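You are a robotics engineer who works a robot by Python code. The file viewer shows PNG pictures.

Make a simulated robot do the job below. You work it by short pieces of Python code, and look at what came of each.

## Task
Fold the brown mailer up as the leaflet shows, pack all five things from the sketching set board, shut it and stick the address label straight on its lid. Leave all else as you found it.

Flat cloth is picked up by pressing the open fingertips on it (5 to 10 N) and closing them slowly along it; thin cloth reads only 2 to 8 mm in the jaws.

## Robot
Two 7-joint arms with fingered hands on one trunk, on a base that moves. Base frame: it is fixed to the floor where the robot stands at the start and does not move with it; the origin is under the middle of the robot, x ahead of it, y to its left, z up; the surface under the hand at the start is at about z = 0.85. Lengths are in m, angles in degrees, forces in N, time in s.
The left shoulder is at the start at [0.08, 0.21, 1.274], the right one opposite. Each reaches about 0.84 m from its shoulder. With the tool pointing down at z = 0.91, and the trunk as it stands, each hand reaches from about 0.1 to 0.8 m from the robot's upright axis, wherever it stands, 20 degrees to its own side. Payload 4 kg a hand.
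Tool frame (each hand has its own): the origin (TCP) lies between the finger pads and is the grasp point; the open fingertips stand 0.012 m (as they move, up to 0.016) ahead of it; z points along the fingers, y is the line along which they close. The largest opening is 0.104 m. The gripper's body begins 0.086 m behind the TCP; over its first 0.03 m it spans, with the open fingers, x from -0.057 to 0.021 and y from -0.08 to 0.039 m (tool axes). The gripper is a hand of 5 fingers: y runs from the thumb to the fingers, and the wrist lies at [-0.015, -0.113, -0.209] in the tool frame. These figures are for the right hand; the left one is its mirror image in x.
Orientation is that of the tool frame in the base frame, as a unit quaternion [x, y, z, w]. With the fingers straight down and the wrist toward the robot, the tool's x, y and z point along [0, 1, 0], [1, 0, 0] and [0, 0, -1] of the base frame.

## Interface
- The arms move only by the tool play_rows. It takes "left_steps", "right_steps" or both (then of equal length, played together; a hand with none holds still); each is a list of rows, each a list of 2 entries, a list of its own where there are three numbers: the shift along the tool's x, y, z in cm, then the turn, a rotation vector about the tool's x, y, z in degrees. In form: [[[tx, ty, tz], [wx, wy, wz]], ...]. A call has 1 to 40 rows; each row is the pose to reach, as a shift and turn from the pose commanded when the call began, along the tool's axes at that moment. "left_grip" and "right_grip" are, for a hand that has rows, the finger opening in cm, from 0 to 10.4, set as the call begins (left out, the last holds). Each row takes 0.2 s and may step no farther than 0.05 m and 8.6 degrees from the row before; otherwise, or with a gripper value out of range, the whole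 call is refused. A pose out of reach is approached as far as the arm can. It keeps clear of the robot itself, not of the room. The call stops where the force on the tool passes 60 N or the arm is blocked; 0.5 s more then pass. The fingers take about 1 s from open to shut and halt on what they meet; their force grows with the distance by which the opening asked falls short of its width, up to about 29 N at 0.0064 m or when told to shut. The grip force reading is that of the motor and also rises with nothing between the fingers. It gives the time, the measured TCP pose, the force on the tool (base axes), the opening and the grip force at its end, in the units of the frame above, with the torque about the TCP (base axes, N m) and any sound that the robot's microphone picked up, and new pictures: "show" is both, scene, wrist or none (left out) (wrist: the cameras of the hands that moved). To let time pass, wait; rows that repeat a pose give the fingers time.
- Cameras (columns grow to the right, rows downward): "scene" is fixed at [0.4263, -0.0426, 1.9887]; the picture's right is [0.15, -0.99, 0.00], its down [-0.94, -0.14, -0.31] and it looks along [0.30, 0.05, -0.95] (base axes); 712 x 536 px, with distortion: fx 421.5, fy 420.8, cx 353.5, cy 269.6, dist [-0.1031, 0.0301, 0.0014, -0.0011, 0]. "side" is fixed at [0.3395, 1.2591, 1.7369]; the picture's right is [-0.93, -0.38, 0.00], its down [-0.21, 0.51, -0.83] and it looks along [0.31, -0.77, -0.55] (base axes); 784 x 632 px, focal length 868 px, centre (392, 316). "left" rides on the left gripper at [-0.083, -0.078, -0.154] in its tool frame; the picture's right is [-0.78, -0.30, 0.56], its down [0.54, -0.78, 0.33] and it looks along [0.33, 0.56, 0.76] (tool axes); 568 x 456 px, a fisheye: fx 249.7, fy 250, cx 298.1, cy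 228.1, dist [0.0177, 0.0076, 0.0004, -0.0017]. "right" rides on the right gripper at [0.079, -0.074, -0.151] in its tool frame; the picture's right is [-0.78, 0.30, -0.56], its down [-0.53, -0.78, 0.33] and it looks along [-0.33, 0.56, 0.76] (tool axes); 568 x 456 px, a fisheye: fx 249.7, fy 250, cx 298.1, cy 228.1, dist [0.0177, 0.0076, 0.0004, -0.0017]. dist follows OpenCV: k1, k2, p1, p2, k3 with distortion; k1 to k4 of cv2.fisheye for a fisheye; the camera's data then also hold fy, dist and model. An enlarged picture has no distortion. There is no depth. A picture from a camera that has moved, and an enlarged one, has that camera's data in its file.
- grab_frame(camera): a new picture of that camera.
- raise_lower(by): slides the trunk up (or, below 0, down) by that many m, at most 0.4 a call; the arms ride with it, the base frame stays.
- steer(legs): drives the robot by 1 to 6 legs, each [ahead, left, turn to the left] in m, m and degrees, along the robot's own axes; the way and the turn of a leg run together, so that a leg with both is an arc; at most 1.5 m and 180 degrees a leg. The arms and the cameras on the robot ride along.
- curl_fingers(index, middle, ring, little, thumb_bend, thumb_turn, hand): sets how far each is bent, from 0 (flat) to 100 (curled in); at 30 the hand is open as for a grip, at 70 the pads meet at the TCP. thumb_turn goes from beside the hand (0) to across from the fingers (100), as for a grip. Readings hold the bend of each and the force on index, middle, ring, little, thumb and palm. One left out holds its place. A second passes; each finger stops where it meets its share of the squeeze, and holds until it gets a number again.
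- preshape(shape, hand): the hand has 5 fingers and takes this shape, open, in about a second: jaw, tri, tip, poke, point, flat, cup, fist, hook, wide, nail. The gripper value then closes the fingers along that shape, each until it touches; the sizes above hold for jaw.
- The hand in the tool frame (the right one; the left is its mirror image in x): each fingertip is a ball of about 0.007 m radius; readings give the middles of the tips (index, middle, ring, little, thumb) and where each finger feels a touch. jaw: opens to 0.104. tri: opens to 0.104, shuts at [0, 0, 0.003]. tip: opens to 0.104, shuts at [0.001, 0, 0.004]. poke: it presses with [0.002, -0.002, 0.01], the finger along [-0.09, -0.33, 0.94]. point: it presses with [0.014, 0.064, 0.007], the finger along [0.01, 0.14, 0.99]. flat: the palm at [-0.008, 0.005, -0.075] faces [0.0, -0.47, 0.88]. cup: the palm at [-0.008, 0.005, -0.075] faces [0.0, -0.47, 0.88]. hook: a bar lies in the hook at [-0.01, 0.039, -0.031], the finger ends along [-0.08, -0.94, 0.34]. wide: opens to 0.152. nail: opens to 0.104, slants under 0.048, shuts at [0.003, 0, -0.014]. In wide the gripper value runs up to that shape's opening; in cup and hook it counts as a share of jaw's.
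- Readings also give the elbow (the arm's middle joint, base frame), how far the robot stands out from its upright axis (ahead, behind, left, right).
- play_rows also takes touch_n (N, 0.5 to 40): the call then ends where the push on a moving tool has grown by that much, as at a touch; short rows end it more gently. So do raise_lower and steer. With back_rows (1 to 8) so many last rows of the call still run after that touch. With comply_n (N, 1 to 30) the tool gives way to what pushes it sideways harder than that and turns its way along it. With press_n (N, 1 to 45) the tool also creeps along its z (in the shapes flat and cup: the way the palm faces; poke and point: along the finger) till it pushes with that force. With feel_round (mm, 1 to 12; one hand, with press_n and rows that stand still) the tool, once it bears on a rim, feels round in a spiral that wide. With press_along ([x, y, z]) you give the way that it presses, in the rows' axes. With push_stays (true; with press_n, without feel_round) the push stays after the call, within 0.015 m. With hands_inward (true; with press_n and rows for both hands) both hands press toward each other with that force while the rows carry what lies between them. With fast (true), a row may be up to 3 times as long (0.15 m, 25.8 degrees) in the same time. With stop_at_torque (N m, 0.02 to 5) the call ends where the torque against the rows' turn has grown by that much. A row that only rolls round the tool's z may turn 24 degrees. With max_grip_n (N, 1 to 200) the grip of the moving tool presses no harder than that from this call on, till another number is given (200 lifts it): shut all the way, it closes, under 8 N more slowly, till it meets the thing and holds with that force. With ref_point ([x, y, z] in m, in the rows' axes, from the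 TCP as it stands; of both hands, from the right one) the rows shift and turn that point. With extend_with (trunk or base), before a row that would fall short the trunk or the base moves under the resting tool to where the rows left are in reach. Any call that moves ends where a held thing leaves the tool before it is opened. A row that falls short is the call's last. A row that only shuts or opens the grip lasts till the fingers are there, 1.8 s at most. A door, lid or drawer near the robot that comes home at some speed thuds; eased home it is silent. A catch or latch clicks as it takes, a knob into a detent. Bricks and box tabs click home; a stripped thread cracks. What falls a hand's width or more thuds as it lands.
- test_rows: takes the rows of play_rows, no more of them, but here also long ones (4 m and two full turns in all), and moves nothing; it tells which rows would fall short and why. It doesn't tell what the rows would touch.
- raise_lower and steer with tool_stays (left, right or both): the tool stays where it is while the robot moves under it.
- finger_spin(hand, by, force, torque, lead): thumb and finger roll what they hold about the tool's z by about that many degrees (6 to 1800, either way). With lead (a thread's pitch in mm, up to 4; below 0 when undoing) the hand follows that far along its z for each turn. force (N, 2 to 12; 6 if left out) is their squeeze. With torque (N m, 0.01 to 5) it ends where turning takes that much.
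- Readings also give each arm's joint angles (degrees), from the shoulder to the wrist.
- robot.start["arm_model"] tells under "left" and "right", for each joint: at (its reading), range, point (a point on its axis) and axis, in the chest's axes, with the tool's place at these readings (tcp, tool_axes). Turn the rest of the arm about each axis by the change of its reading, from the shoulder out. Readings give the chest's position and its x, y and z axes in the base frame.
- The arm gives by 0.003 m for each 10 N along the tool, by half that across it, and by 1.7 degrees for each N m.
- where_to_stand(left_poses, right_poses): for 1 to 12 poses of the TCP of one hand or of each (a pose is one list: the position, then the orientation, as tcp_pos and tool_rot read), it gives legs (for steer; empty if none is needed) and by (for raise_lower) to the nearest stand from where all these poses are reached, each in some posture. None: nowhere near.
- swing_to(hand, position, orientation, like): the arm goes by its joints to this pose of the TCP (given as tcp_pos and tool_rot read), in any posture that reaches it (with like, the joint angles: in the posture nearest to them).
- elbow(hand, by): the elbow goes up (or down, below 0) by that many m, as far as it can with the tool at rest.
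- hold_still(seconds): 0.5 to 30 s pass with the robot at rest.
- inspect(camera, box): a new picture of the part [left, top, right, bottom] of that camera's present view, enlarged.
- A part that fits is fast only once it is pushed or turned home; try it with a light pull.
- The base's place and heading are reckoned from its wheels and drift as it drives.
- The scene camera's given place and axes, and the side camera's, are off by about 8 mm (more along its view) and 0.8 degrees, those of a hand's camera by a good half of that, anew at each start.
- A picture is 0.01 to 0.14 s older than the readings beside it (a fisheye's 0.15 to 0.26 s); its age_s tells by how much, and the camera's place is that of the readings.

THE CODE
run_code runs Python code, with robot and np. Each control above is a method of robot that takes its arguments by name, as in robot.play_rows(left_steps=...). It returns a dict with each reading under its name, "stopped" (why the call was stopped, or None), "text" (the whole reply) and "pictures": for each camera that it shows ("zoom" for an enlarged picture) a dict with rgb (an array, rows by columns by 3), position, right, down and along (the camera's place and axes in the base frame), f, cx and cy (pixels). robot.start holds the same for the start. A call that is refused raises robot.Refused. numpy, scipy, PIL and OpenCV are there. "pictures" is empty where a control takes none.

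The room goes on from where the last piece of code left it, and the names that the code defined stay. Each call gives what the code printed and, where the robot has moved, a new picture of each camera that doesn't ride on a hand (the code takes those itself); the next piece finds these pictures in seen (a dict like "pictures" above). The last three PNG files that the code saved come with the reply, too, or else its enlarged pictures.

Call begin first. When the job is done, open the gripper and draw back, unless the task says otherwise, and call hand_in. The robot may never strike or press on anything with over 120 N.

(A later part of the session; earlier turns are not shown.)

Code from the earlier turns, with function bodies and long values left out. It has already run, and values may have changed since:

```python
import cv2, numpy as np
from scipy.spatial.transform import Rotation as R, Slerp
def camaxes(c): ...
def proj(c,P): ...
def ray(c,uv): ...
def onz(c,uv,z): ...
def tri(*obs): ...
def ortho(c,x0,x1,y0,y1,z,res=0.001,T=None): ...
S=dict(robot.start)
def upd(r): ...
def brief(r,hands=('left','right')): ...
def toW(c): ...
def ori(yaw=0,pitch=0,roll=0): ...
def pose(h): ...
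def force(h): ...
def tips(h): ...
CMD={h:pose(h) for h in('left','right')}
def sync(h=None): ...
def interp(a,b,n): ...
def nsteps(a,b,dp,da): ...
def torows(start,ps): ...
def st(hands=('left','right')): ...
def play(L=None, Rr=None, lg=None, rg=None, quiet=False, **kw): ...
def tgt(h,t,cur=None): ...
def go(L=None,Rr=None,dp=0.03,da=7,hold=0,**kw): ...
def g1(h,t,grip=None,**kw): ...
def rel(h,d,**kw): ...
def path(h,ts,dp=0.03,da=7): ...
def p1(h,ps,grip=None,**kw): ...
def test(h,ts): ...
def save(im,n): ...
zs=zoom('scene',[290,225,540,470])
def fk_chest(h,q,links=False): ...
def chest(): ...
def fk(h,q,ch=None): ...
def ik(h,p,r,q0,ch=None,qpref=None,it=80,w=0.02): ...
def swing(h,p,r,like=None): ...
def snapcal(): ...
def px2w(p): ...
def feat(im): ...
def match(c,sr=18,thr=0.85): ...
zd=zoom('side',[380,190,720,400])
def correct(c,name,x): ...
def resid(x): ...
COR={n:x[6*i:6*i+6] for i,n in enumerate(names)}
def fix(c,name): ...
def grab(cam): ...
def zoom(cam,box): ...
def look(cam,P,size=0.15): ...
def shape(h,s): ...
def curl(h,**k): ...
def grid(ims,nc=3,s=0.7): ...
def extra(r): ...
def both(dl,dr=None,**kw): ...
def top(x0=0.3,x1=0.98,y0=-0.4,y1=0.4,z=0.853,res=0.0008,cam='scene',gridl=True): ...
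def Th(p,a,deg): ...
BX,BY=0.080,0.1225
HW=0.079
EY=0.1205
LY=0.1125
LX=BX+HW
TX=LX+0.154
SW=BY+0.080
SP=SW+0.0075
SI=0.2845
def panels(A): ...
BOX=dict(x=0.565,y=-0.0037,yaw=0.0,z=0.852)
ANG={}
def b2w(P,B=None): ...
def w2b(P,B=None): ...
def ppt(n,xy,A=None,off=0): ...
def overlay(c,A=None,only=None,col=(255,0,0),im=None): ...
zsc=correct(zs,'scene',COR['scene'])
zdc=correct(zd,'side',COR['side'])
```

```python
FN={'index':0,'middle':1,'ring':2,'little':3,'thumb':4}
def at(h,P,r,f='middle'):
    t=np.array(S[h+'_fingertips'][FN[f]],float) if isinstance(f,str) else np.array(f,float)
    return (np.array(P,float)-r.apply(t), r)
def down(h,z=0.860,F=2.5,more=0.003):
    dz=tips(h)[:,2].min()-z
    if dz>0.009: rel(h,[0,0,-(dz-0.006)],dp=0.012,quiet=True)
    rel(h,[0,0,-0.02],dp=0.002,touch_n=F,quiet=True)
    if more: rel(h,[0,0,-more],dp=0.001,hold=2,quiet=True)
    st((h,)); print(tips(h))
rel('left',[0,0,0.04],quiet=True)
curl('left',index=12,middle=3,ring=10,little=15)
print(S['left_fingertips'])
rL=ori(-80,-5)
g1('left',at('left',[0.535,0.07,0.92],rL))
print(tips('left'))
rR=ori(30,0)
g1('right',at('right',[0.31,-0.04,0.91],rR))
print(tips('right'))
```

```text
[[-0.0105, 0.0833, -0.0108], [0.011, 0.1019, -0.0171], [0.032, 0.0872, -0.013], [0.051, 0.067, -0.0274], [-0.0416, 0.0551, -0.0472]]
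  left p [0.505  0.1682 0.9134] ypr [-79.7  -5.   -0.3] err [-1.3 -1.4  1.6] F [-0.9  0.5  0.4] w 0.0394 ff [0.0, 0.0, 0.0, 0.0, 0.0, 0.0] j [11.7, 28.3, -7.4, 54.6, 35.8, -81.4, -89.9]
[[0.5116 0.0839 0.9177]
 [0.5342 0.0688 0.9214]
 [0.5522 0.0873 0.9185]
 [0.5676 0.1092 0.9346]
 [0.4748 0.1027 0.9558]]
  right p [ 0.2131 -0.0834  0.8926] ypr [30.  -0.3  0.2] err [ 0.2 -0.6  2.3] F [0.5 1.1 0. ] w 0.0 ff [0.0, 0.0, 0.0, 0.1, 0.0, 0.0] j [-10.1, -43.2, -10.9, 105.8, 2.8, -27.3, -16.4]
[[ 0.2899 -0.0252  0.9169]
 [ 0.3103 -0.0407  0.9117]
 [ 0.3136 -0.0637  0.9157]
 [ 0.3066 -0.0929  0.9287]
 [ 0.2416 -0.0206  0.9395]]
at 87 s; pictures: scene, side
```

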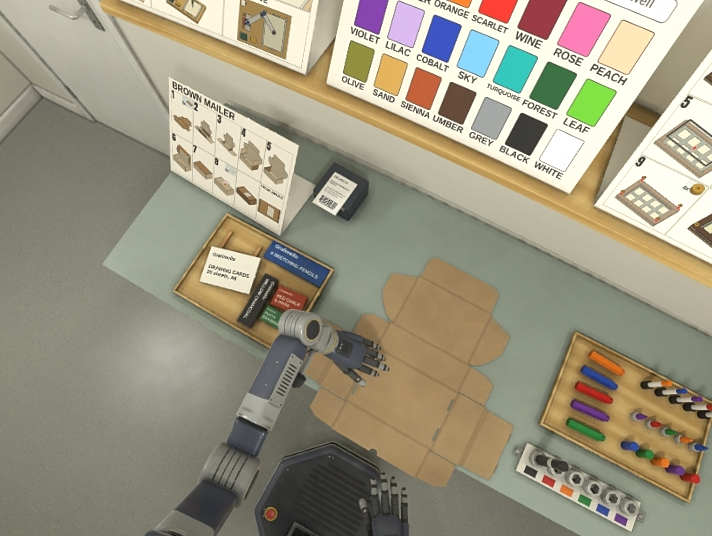

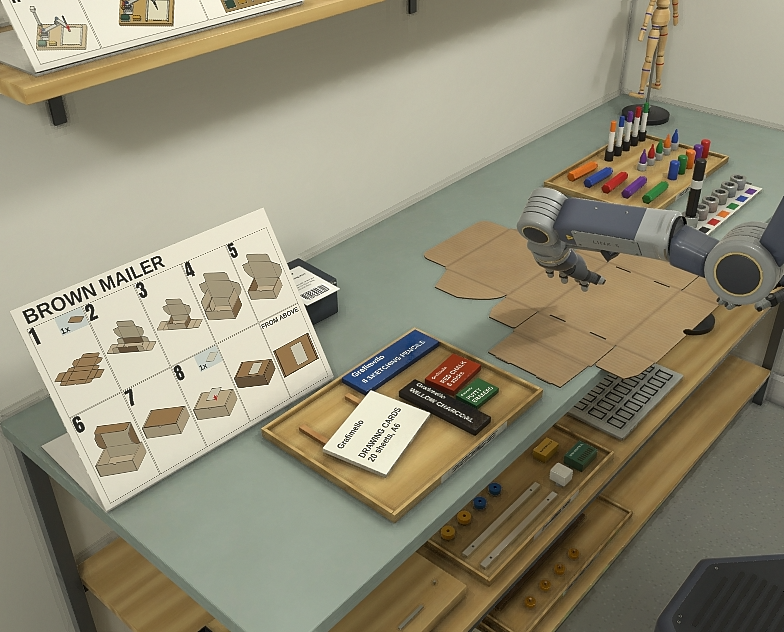

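```python
rel('left',[0.012,0,0],quiet=True)
down('left',more=0.004)
def fw(th,r=0.058,Y=-0.03,off=-0.010):
    return ppt('f',(-BX-r,Y),{'f':th},off)
g1('right',at('right',[0.315,-0.034,0.815],rR),quiet=True)
g1('right',at('right',fw(-25),rR),dp=0.012)
ps=[at('right',fw(t),rR) for t in np.arange(-20,46,5)]
p1('right',ps+[ps[-1]]*2); st(('left',))
save(overlay(grab('left'),{'f':45},only=['f','base']),'z1')
```

```text
>> stopped in row 6 (left hand): the force on the tool changed by as much as was asked; the commanded pose now lies on the row's line, as far along as the tool got
  STOPPED stopped in row 6 (left hand): the force on the tool changed by as much as was asked; the commanded pose now lies on the row's line, as far along as the tool got
  left p [0.5174 0.167  0.8525] ypr [-80.  -4.   0.] err [-0.7 -1.   0.9] F [0.5 0.8 3.4] w 0.04 ff [1.4, 0.3, 1.8, 0.0, 0.1, 0.0] j [9.9, 34.5, -6.2, 33.2, 39.1, -69.3, -99.6]
[[0.5228 0.0805 0.8586]
 [0.5464 0.069  0.8607]
 [0.5619 0.0874 0.8591]
 [0.5796 0.1081 0.8752]
 [0.4866 0.1023 0.8957]]
  right p [ 0.2709 -0.0741  0.8004] ypr [29.9 -0.4  0.3] err [-0.5 -0.3  1.7] F [-0.6 -0.4 -1.1] w 0.0 ff [0.0, 0.0, 0.1, 1.1, 0.0, 0.0] j [-13.2, -24.9, -8.7, 80.8, 7.6, -20.1, -16.3]
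  right p [ 0.2703 -0.0756  0.8668] ypr [29.6 -0.6  0.4] err [-1.3 -1.7  0.6] F [-2.9 -2.4 -2.8] w 0.0 ff [0.0, 0.1, 4.6, 0.1, 0.0, 0.1] j [-11.3, -30.1, -9.5, 97.1, 4.7, -31.8, -14.8]
  left p [0.5191 0.1663 0.8551] ypr [-79.7  -3.3   0.1] err [ 1.  -1.7  3.5] F [2.1 0.7 9.9] w 0.0422 ff [10.1, 0.0, 0.0, 0.0, 0.0, 0.0] j [10.1, 34.5, -5.8, 33.5, 39.7, -69.7, -99.9]
at 98 s; pictures: scene, side, z1.png
```

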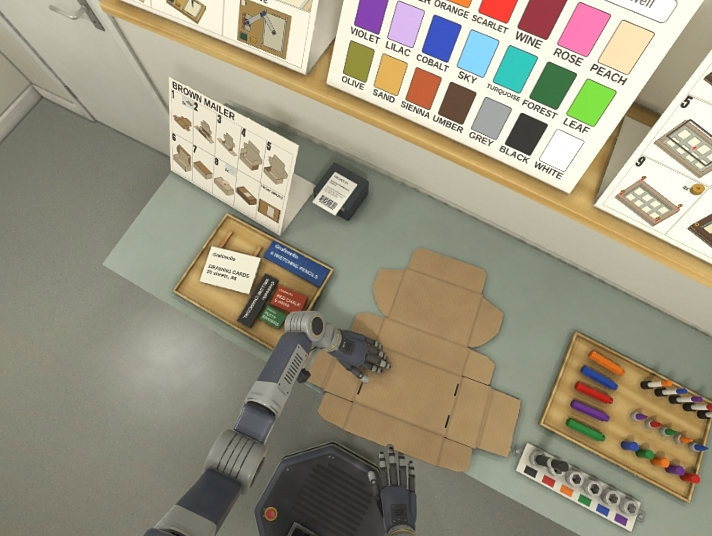

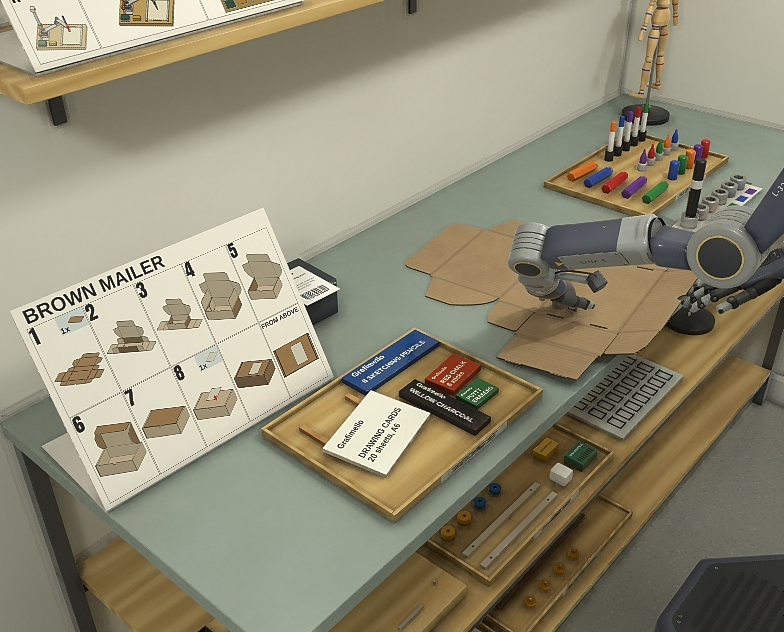

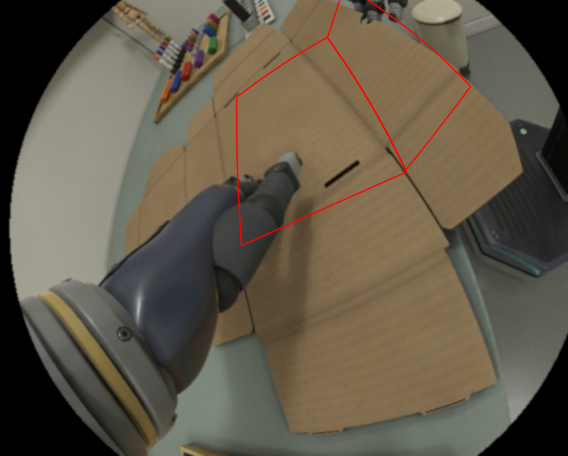

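```python
a=look('side',[0.45,0.0,0.87],0.6)
p1('right',path('right',[at('right',fw(10),rR),at('right',[0.31,-0.04,0.84],rR)],dp=0.008))
st(('left',))
b=look('side',[0.45,0.0,0.87],0.6)
save(grid([a,b],2,1),'z2'); save(top(x0=0.25,x1=0.93),'z1'); save(grab('left'),'z3')
```

```text
right p [ 0.2126 -0.0818  0.823 ] ypr [29.9 -0.3  0.2] err [-0.3  1.   2.7] F [-1.6  0.4 -0.1] w 0.0 ff [0.1, 0.0, 0.0, 0.0, 0.0, 0.0] j [-12.4, -36.5, -9.7, 89.5, 4.6, -17.3, -15.6]
  left p [0.5193 0.167  0.8531] ypr [-80.   -4.1  -0.1] err [ 1.2 -1.   1.5] F [ 1.1 -0.6  4. ] w 0.042 ff [4.3, 0.0, 0.3, 0.1, 0.1, 0.0] j [9.9, 34.3, -6.2, 33.6, 39.1, -69.3, -99.3]
at 102 s; pictures: scene, side, z2.png, z1.png, z3.png
```

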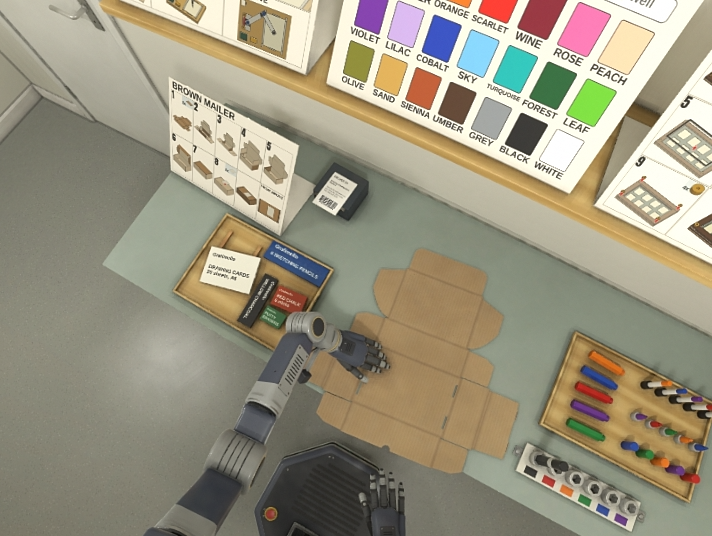

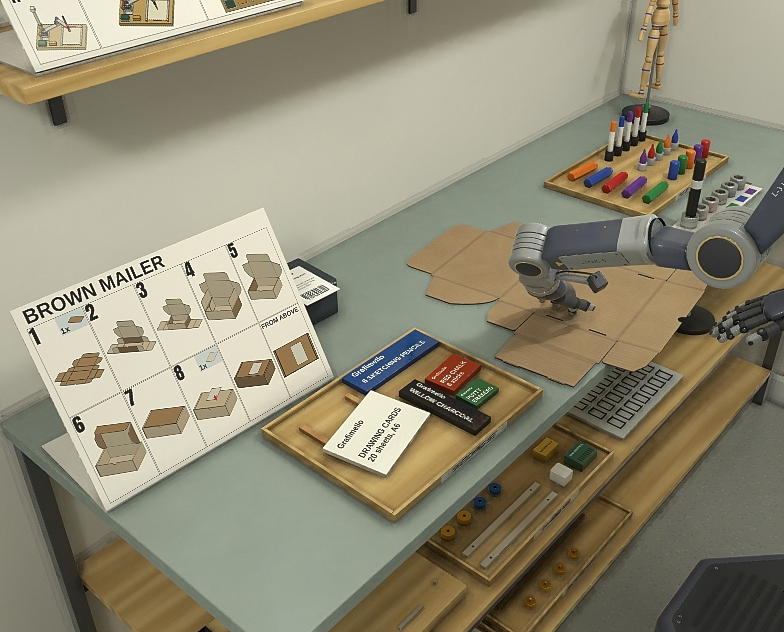

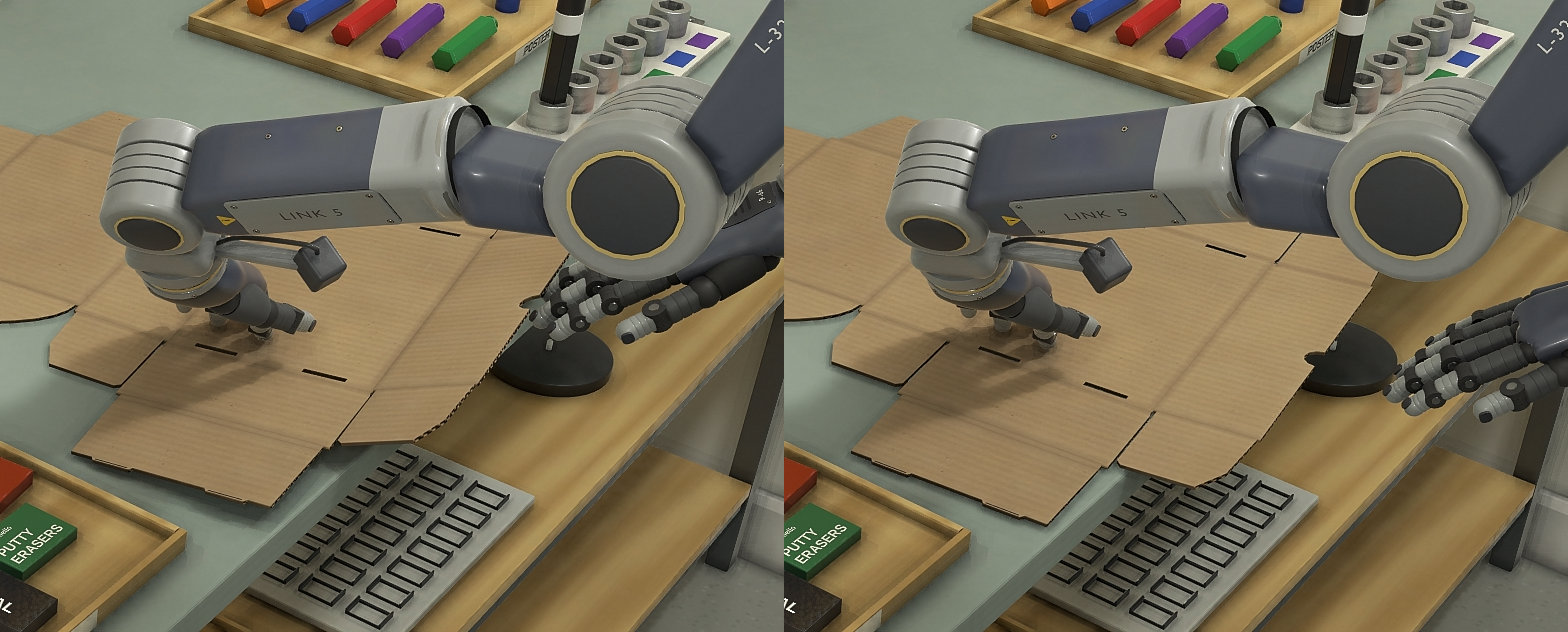

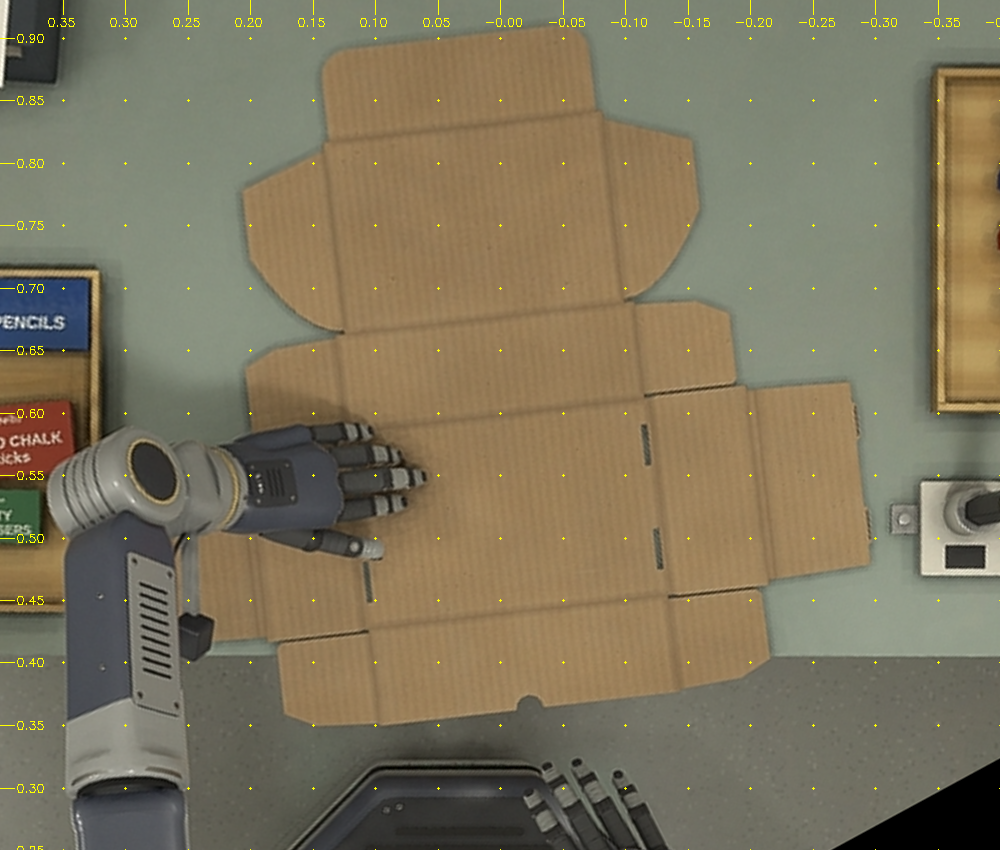

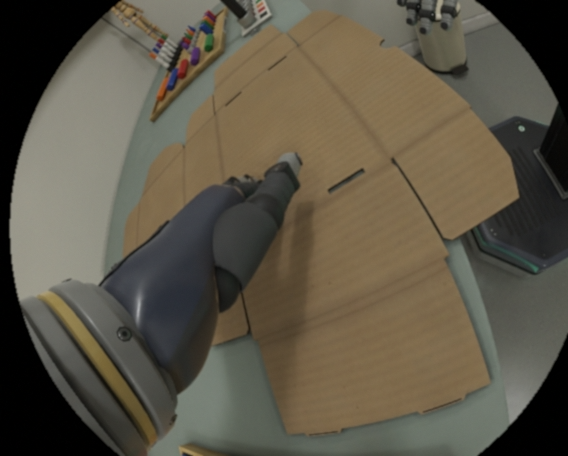

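```python
BOX.update(x=0.5194,y=-0.0053,yaw=6.4)
rel('left',[0,0,0.07],quiet=True)
shape('left','wide')
rL=ori(-90+BOX['yaw'],0)
g1('left',(b2w([-0.003,0.005,0.05]),rL),hold=3,grip=14.0)
print(S['left_fingertips'])
curl('right',index=0,middle=100,ring=100,little=100,thumb_bend=60,thumb_turn=60)
upd(robot.hold_still(seconds=1)); print(S['right_fingertips'],S['right_bend'])
down('left',F=4,more=0.004)
save(overlay(look('scene',[0.55,0,0.85],0.7)),'z1'); save(look('side',[0.5,0,0.88],0.4),'z2')
```

```text
left wide [13.0, 14.0, 11.0, 0.0, 0.0, 77.0] [[-0.005, 0.0842, -0.0148], [0.0113, 0.0852, -0.0145], [0.027, 0.0861, -0.017], [0.047, 0.0785, -0.0371], [-0.012, -0.0737, -0.0077]] 0.126
  left p [ 0.5149 -0.0016  0.8982] ypr [-83.9  -0.9   0. ] err [-1.  -0.9 -3.8] F [-0.4 -0.   0.3] w 0.1402 ff [0.0, 0.0, 0.0, 0.1, 0.1, 0.1] j [-8.8, 34.2, -9.2, 41.6, 42.3, -65.8, -81.4]
[[-0.0055, 0.0766, -0.009], [0.0107, 0.0768, -0.0077], [0.0269, 0.0775, -0.0123], [0.0447, 0.0727, -0.0333], [0.0002, -0.0782, -0.0094]]
[[0.0121, 0.0955, -0.0248], [-0.0103, -0.0015, -0.004], [-0.026, -0.0037, -0.0097], [-0.0437, -0.0026, -0.0169], [0.0687, -0.0184, -0.0183]] [0.0, 74.0, 75.0, 75.0, 41.0, 32.0]
  >> stopped in row 6 (left hand): the force on the tool changed by as much as was asked; the commanded pose now lies on the row's line, as far along as the tool got
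  STOPPED stopped in row 6 (left hand): the force on the tool changed by as much as was asked; the commanded pose now lies on the row's line, as far along as the tool got
  left p [ 0.5145 -0.0007  0.8517] ypr [-84.1  -0.    0.2] err [0.6 0.7 2.2] F [-1.8  1.2  6.2] w 0.1404 ff [0.0, 6.2, 0.1, 0.0, 0.3, 0.1] j [-10.2, 37.9, -7.0, 26.1, 46.9, -57.6, -91.8]
[[ 0.5168 -0.0775  0.8606]
 [ 0.5335 -0.077   0.8609]
 [ 0.5491 -0.0751  0.8641]
 [ 0.5663 -0.0685  0.8851]
 [ 0.5066  0.0771  0.8611]]
at 113 s; pictures: scene, side, z1.png, z2.png
```

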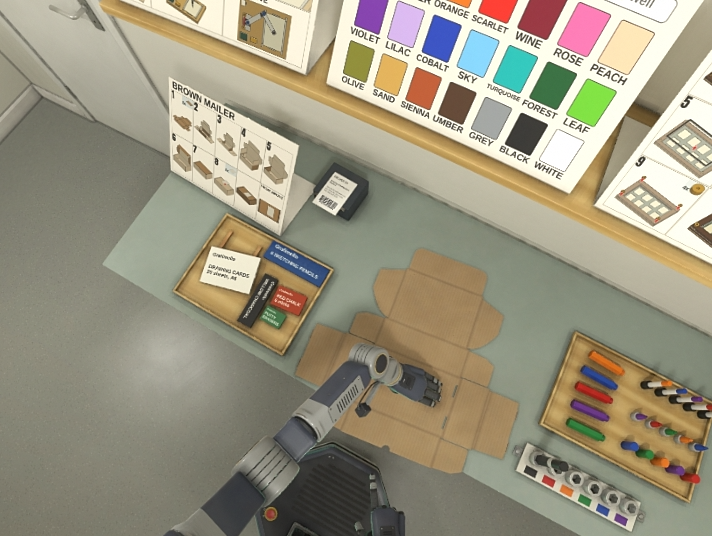

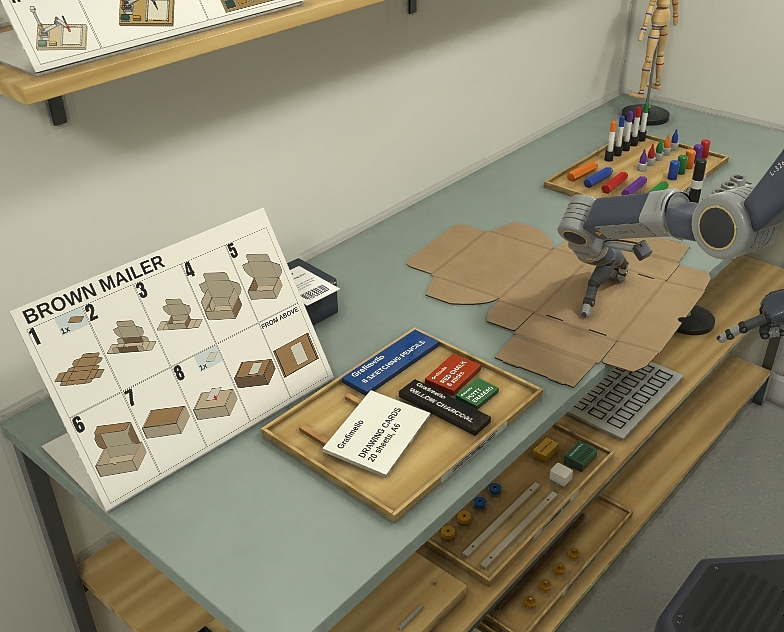

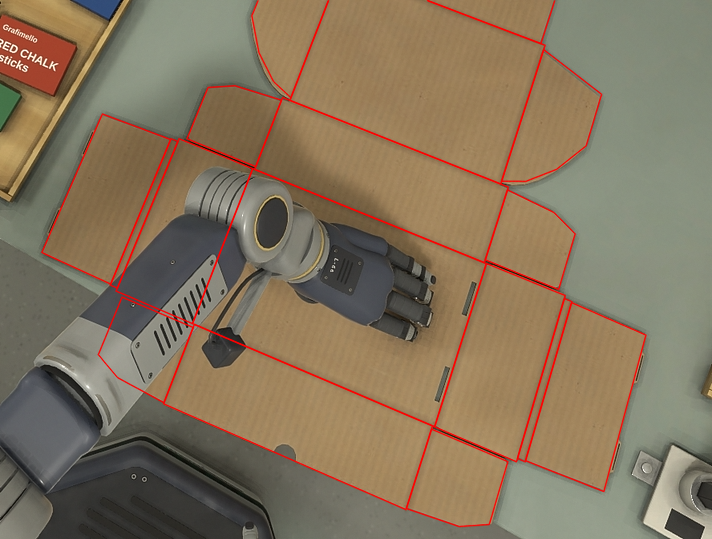

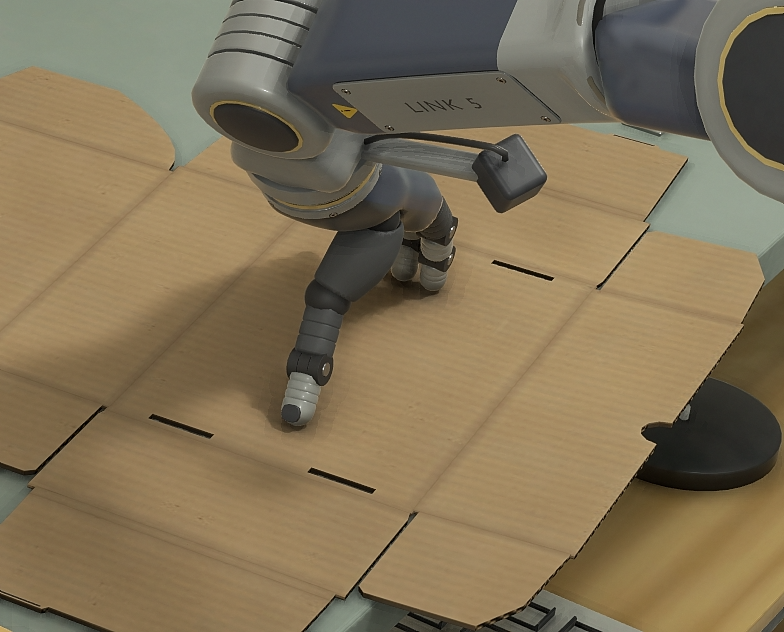

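```python
rL=ori(-90+BOX['yaw'],2.0)
g1('left',(CMD['left'][0]+[0,0,-0.004],rL),dp=0.001,hold=3)
def curl2(h,n=2,**k):
    for i in range(n): curl(h,**k)
    print(h,S[h+'_bend'],S[h+'_fingertips'])
curl2('right',index=0,middle=100,ring=100,little=100,thumb_bend=80,thumb_turn=70)
rR=ori(35,22)
q,e1,e2,pts=ik('right',*at('right',fw(-15,0.064,-0.018),rR,'index'),S['right_joint angles']); print(q,e1,e2,pts[3],pts[5])
g1('right',at('right',[0.33,-0.045,0.828],rR,'index'))
g1('right',at('right',fw(-15,0.064,-0.018),rR,'index'),dp=0.012)
print(tips('right'))
save(look('side',[0.42,0,0.86],0.4),'z2')
```

```text
left p [ 0.5143 -0.0023  0.85  ] ypr [-83.4   1.5   0. ] err [ 0.4 -0.8  4.5] F [-2.1  0.3 12.7] w 0.1406 ff [0.0, 4.2, 0.1, 0.0, 8.5, 0.0] j [-10.0, 38.0, -6.0, 24.9, 48.5, -57.0, -93.5]
right [0.0, 100.0, 100.0, 100.0, 87.0, 77.0] [[0.0121, 0.0955, -0.0248], [-0.01, -0.0071, -0.0573], [-0.0249, -0.0098, -0.0624], [-0.0393, -0.0111, -0.0673], [0.0331, 0.012, -0.0111]]
[-63.6452 -19.5398  24.1057  53.78     1.832   22.602    8.0003] 2.665835984225005e-16 0.0 [ 0.0166 -0.3126  1.1474] [ 0.1833 -0.2116  0.9185]
  right p [ 0.2727 -0.1001  0.7709] ypr [35.1 21.7  0.3] err [0.7 0.3 1.7] F [-0.3  1.6 -0.4] w 0.0736 ff [0.0, 0.0, 0.0, 0.1, 0.0, 0.0] j [-56.5, -26.5, 11.1, 58.9, 16.1, 25.7, -4.2]
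  right p [ 0.3238 -0.095   0.7685] ypr [35.  21.5  0.2] err [-1.3 -0.9  1.5] F [-0.9  0.5  0.1] w 0.0736 ff [0.0, 0.0, 0.0, 0.0, 0.0, 0.1] j [-68.3, -21.3, 24.0, 55.3, 11.6, 22.0, 2.2]
[[ 0.3822 -0.0394  0.8266]
 [ 0.307  -0.1191  0.8192]
 [ 0.312  -0.1339  0.8229]
 [ 0.3178 -0.1474  0.8269]
 [ 0.3106 -0.0638  0.7833]]
at 120 s; pictures: scene, side, z2.png
```

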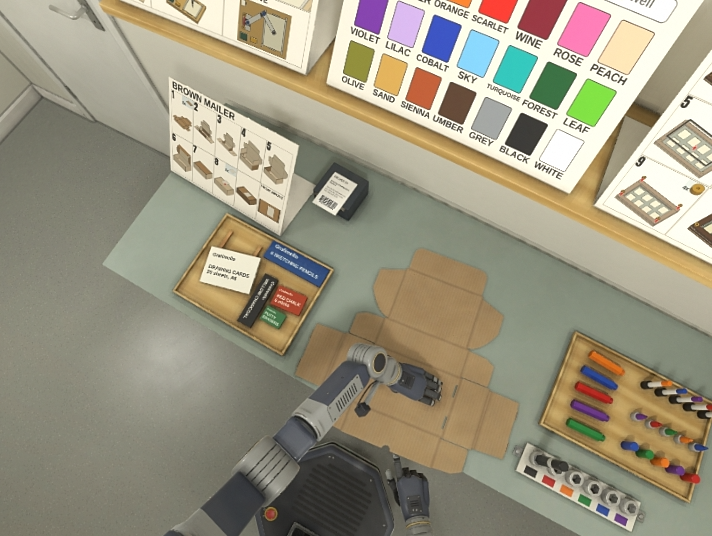

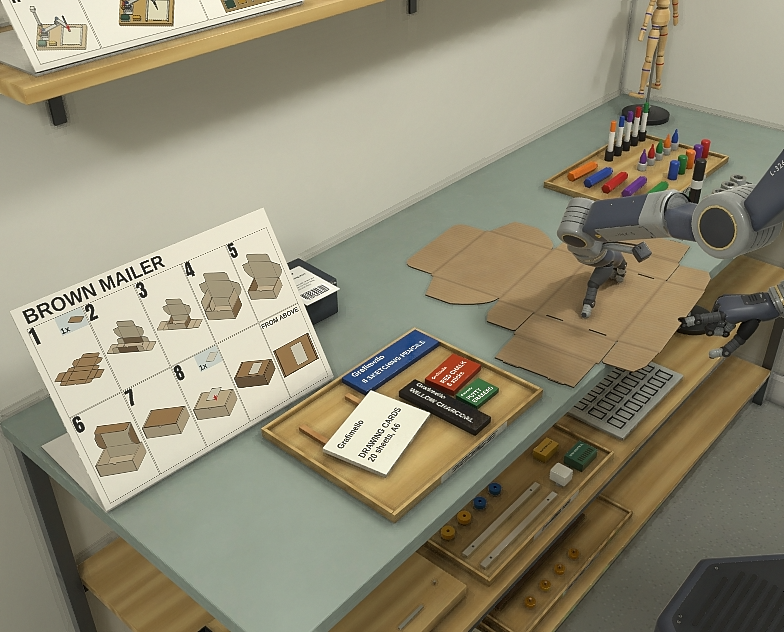

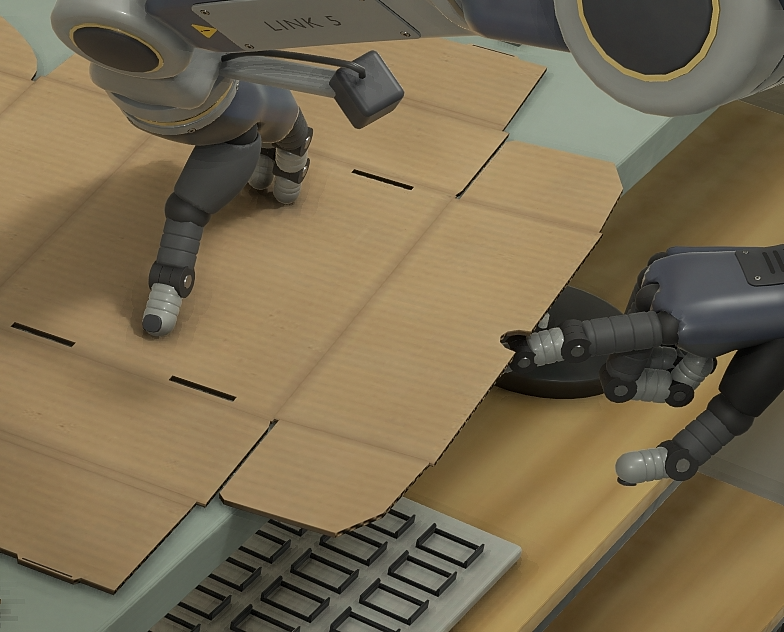

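```python
curl2('right',1,thumb_bend=100,thumb_turn=95)
def fpose(t,r=0.064): return at('right',fw(t,r,-0.018),ori(35,np.interp(t,[30,90],[22,0])),'index')
def stage(a,b,fn,h='right',step=4):
    ts=np.linspace(a,b,int(np.ceil(abs(b-a)/step))+1)[1:]; ps=[fn(t) for t in ts]
    r=p1(h,ps+[ps[-1]]*3,quiet=True)
    print(b,'F',np.round(force(h),1),'ff',S[h+'_finger forces'],'other',np.round(force('left' if h=='right' else 'right'),1),'err',np.round((pose(h)[0]-CMD[h][0])*1000,1)); return r
ims=[]
for a,b in((-15,5),(5,20),(20,35),(35,50)):
    stage(a,b,fpose); ims.append(overlay(look('side',[0.44,0,0.88],0.4),{'f':b},only=['f','base','efL']))
save(grid(ims,2,0.9),'z1')
```

```text
right [0.0, 100.0, 100.0, 100.0, 100.0, 91.0] [[0.0121, 0.0955, -0.0248], [-0.01, -0.0071, -0.0573], [-0.0249, -0.0098, -0.0624], [-0.0393, -0.0111, -0.0673], [0.0131, 0.0364, -0.0334]]
5 F [ 0.3 -0.1 -1.3] ff [0.6, 0.0, 0.1, 0.0, 0.0, 0.1] other [-1.6  0.1 13.1] err [-0.2  0.4  0.6]
20 F [-0.5  1.2 -4. ] ff [4.6, 0.0, 0.1, 0.0, 0.0, 0.0] other [ 0.  -1.6 12.7] err [-0.5  1.8  0.5]
35 F [-0.6  0.4  0.2] ff [0.0, 0.1, 0.1, 0.0, 0.0, 0.1] other [-0.3 -0.2 13.6] err [-1.2 -0.9  2.2]
50 F [ 0.1 -0.6 -0.7] ff [0.0, 0.0, 0.0, 0.1, 0.0, 0.0] other [-0.  -0.9 13.1] err [-0.1 -0.9  2.7]
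at 128 s; pictures: scene, side, z1.png
```

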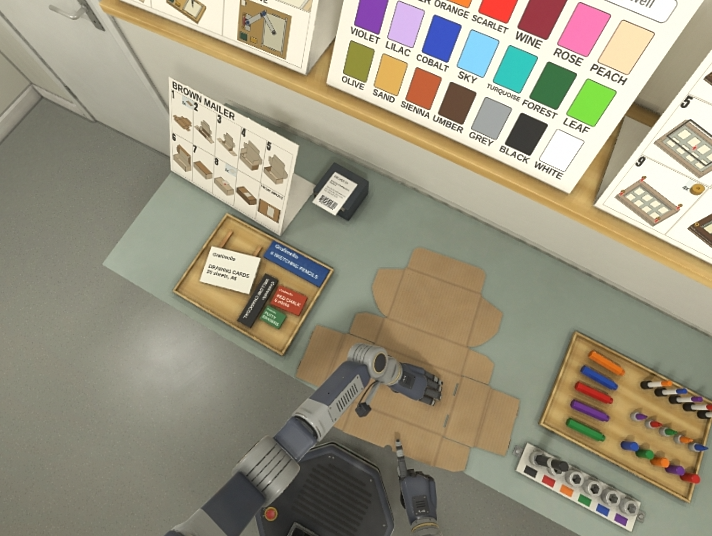

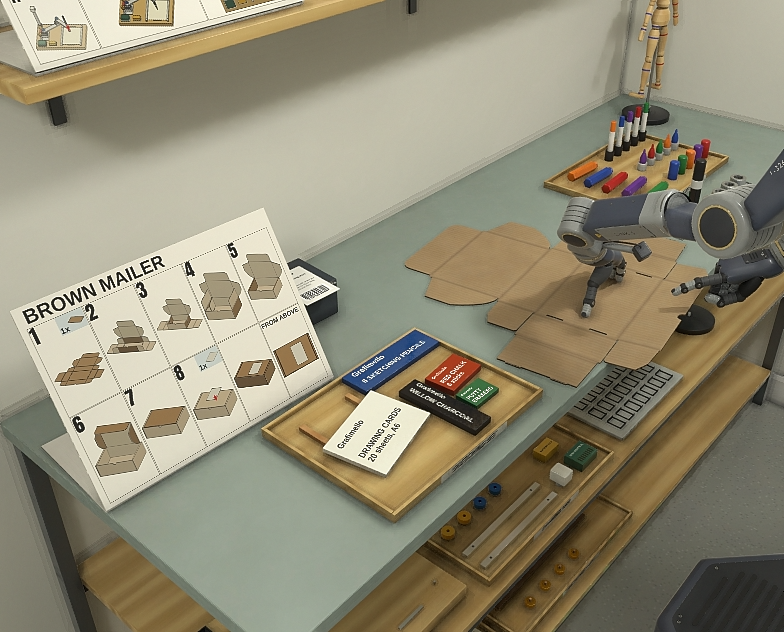

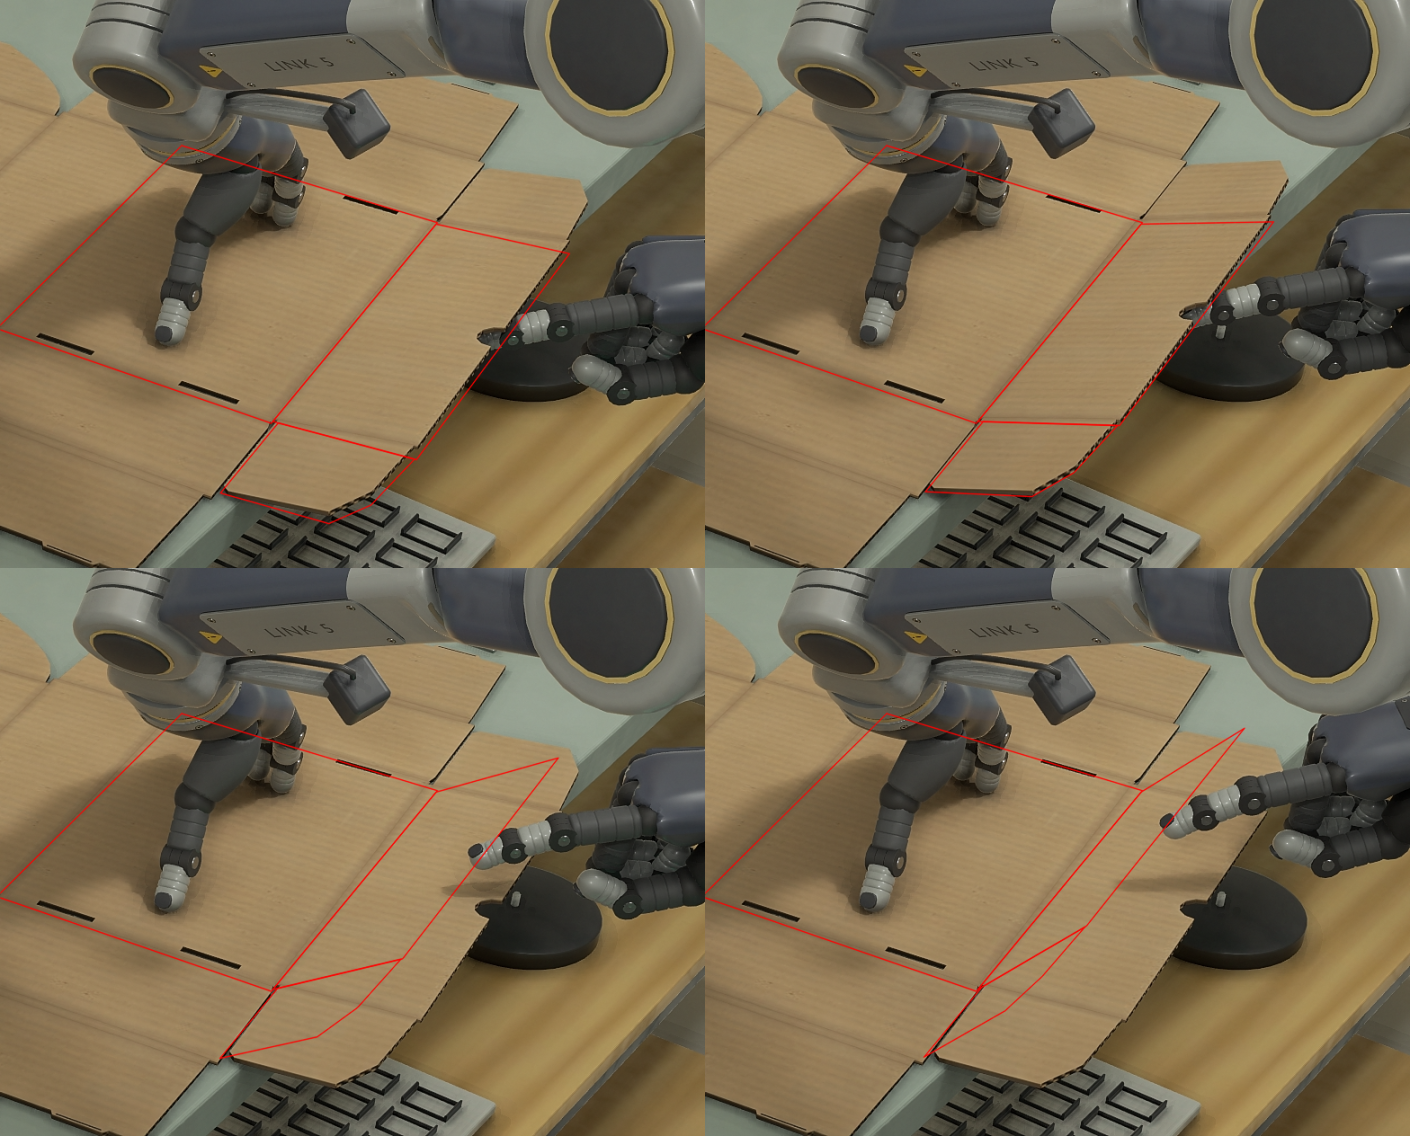

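```python
BOX.update(x=0.5215,y=-0.0053,yaw=7.2)
g1('right',at('right',[0.32,-0.06,0.90],ori(35,20),'index'),quiet=True)
curl2('right',2,index=3,middle=3,ring=3,little=10)
rR=ori(35,22)
g1('right',at('right',[0.32,-0.055,0.828],rR),quiet=True)
def fpose(t): return at('right',fw(t,np.interp(t,[0,20,60,90],[0.060,0.052,0.055,0.060]),-0.032),ori(35,np.interp(t,[30,90],[22,0])))
g1('right',fpose(-13),dp=0.012); print(tips('right'))
ims=[]
for a,b in((-13,10),(10,20),(20,35),(35,50)):
    stage(a,b,fpose); print(S['right_bend']); ims.append(overlay(look('side',[0.44,0,0.88],0.4),{'f':b},only=['f','base','efL']))
save(grid(ims,2,0.9),'z1')
```

```text
right [3.0, 41.0, 49.0, 61.0, 100.0, 50.0] [[0.0116, 0.0932, -0.0204], [-0.01, 0.0486, -0.0039], [-0.0285, 0.0383, -0.0092], [-0.0493, 0.0247, -0.0234], [0.0175, 0.0365, -0.0338]]
  right p [ 0.3177 -0.0888  0.7919] ypr [35.8 21.8 -0.3] err [-7.  -2.  -1.3] F [-15.3  -2.1  -2.1] w 0.0494 ff [0.0, 4.8, 11.7, 0.1, 0.0, 0.0] j [-59.8, -24.0, 18.6, 63.5, 7.2, 17.6, 2.8]
[[ 0.3749 -0.0331  0.8454]
 [ 0.3973 -0.0451  0.8441]
 [ 0.3972 -0.0674  0.8413]
 [ 0.3897 -0.1006  0.842 ]
 [ 0.3125 -0.0469  0.8492]]
10 F [-0.5 -0.6 -2.5] ff [0.0, 0.0, 1.9, 0.0, 0.0, 0.0] other [-0.6 -0.  12.8] err [-1.3 -1.7  0.5]
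[3.0, 3.0, 0.0, 10.0, 98.0, 6.0]
20 F [-1.8 -0.9 -2.5] ff [0.1, 2.9, 0.0, 0.1, 0.0, 0.0] other [ 1.6 -1.5 10. ] err [-1.5 -1.9  0.4]
[3.0, 3.0, 4.0, 10.0, 100.0, 11.0]
35 F [-1.5 -1.2 -4.4] ff [0.0, 0.7, 3.5, 0.0, 0.0, 0.0] other [ 1.8 -1.5 12.5] err [-0.5 -0.1 -0.1]
[3.0, 4.0, 1.0, 10.0, 97.0, 7.0]
50 F [-2.  -1.6 -2.9] ff [0.0, 0.0, 3.5, 0.0, 0.0, 0.1] other [ 1.9 -0.6 12. ] err [-1.6 -0.6  0.2]
[3.0, 3.0, 4.0, 10.0, 99.0, 6.0]
at 142 s; pictures: scene, side, z1.png
```

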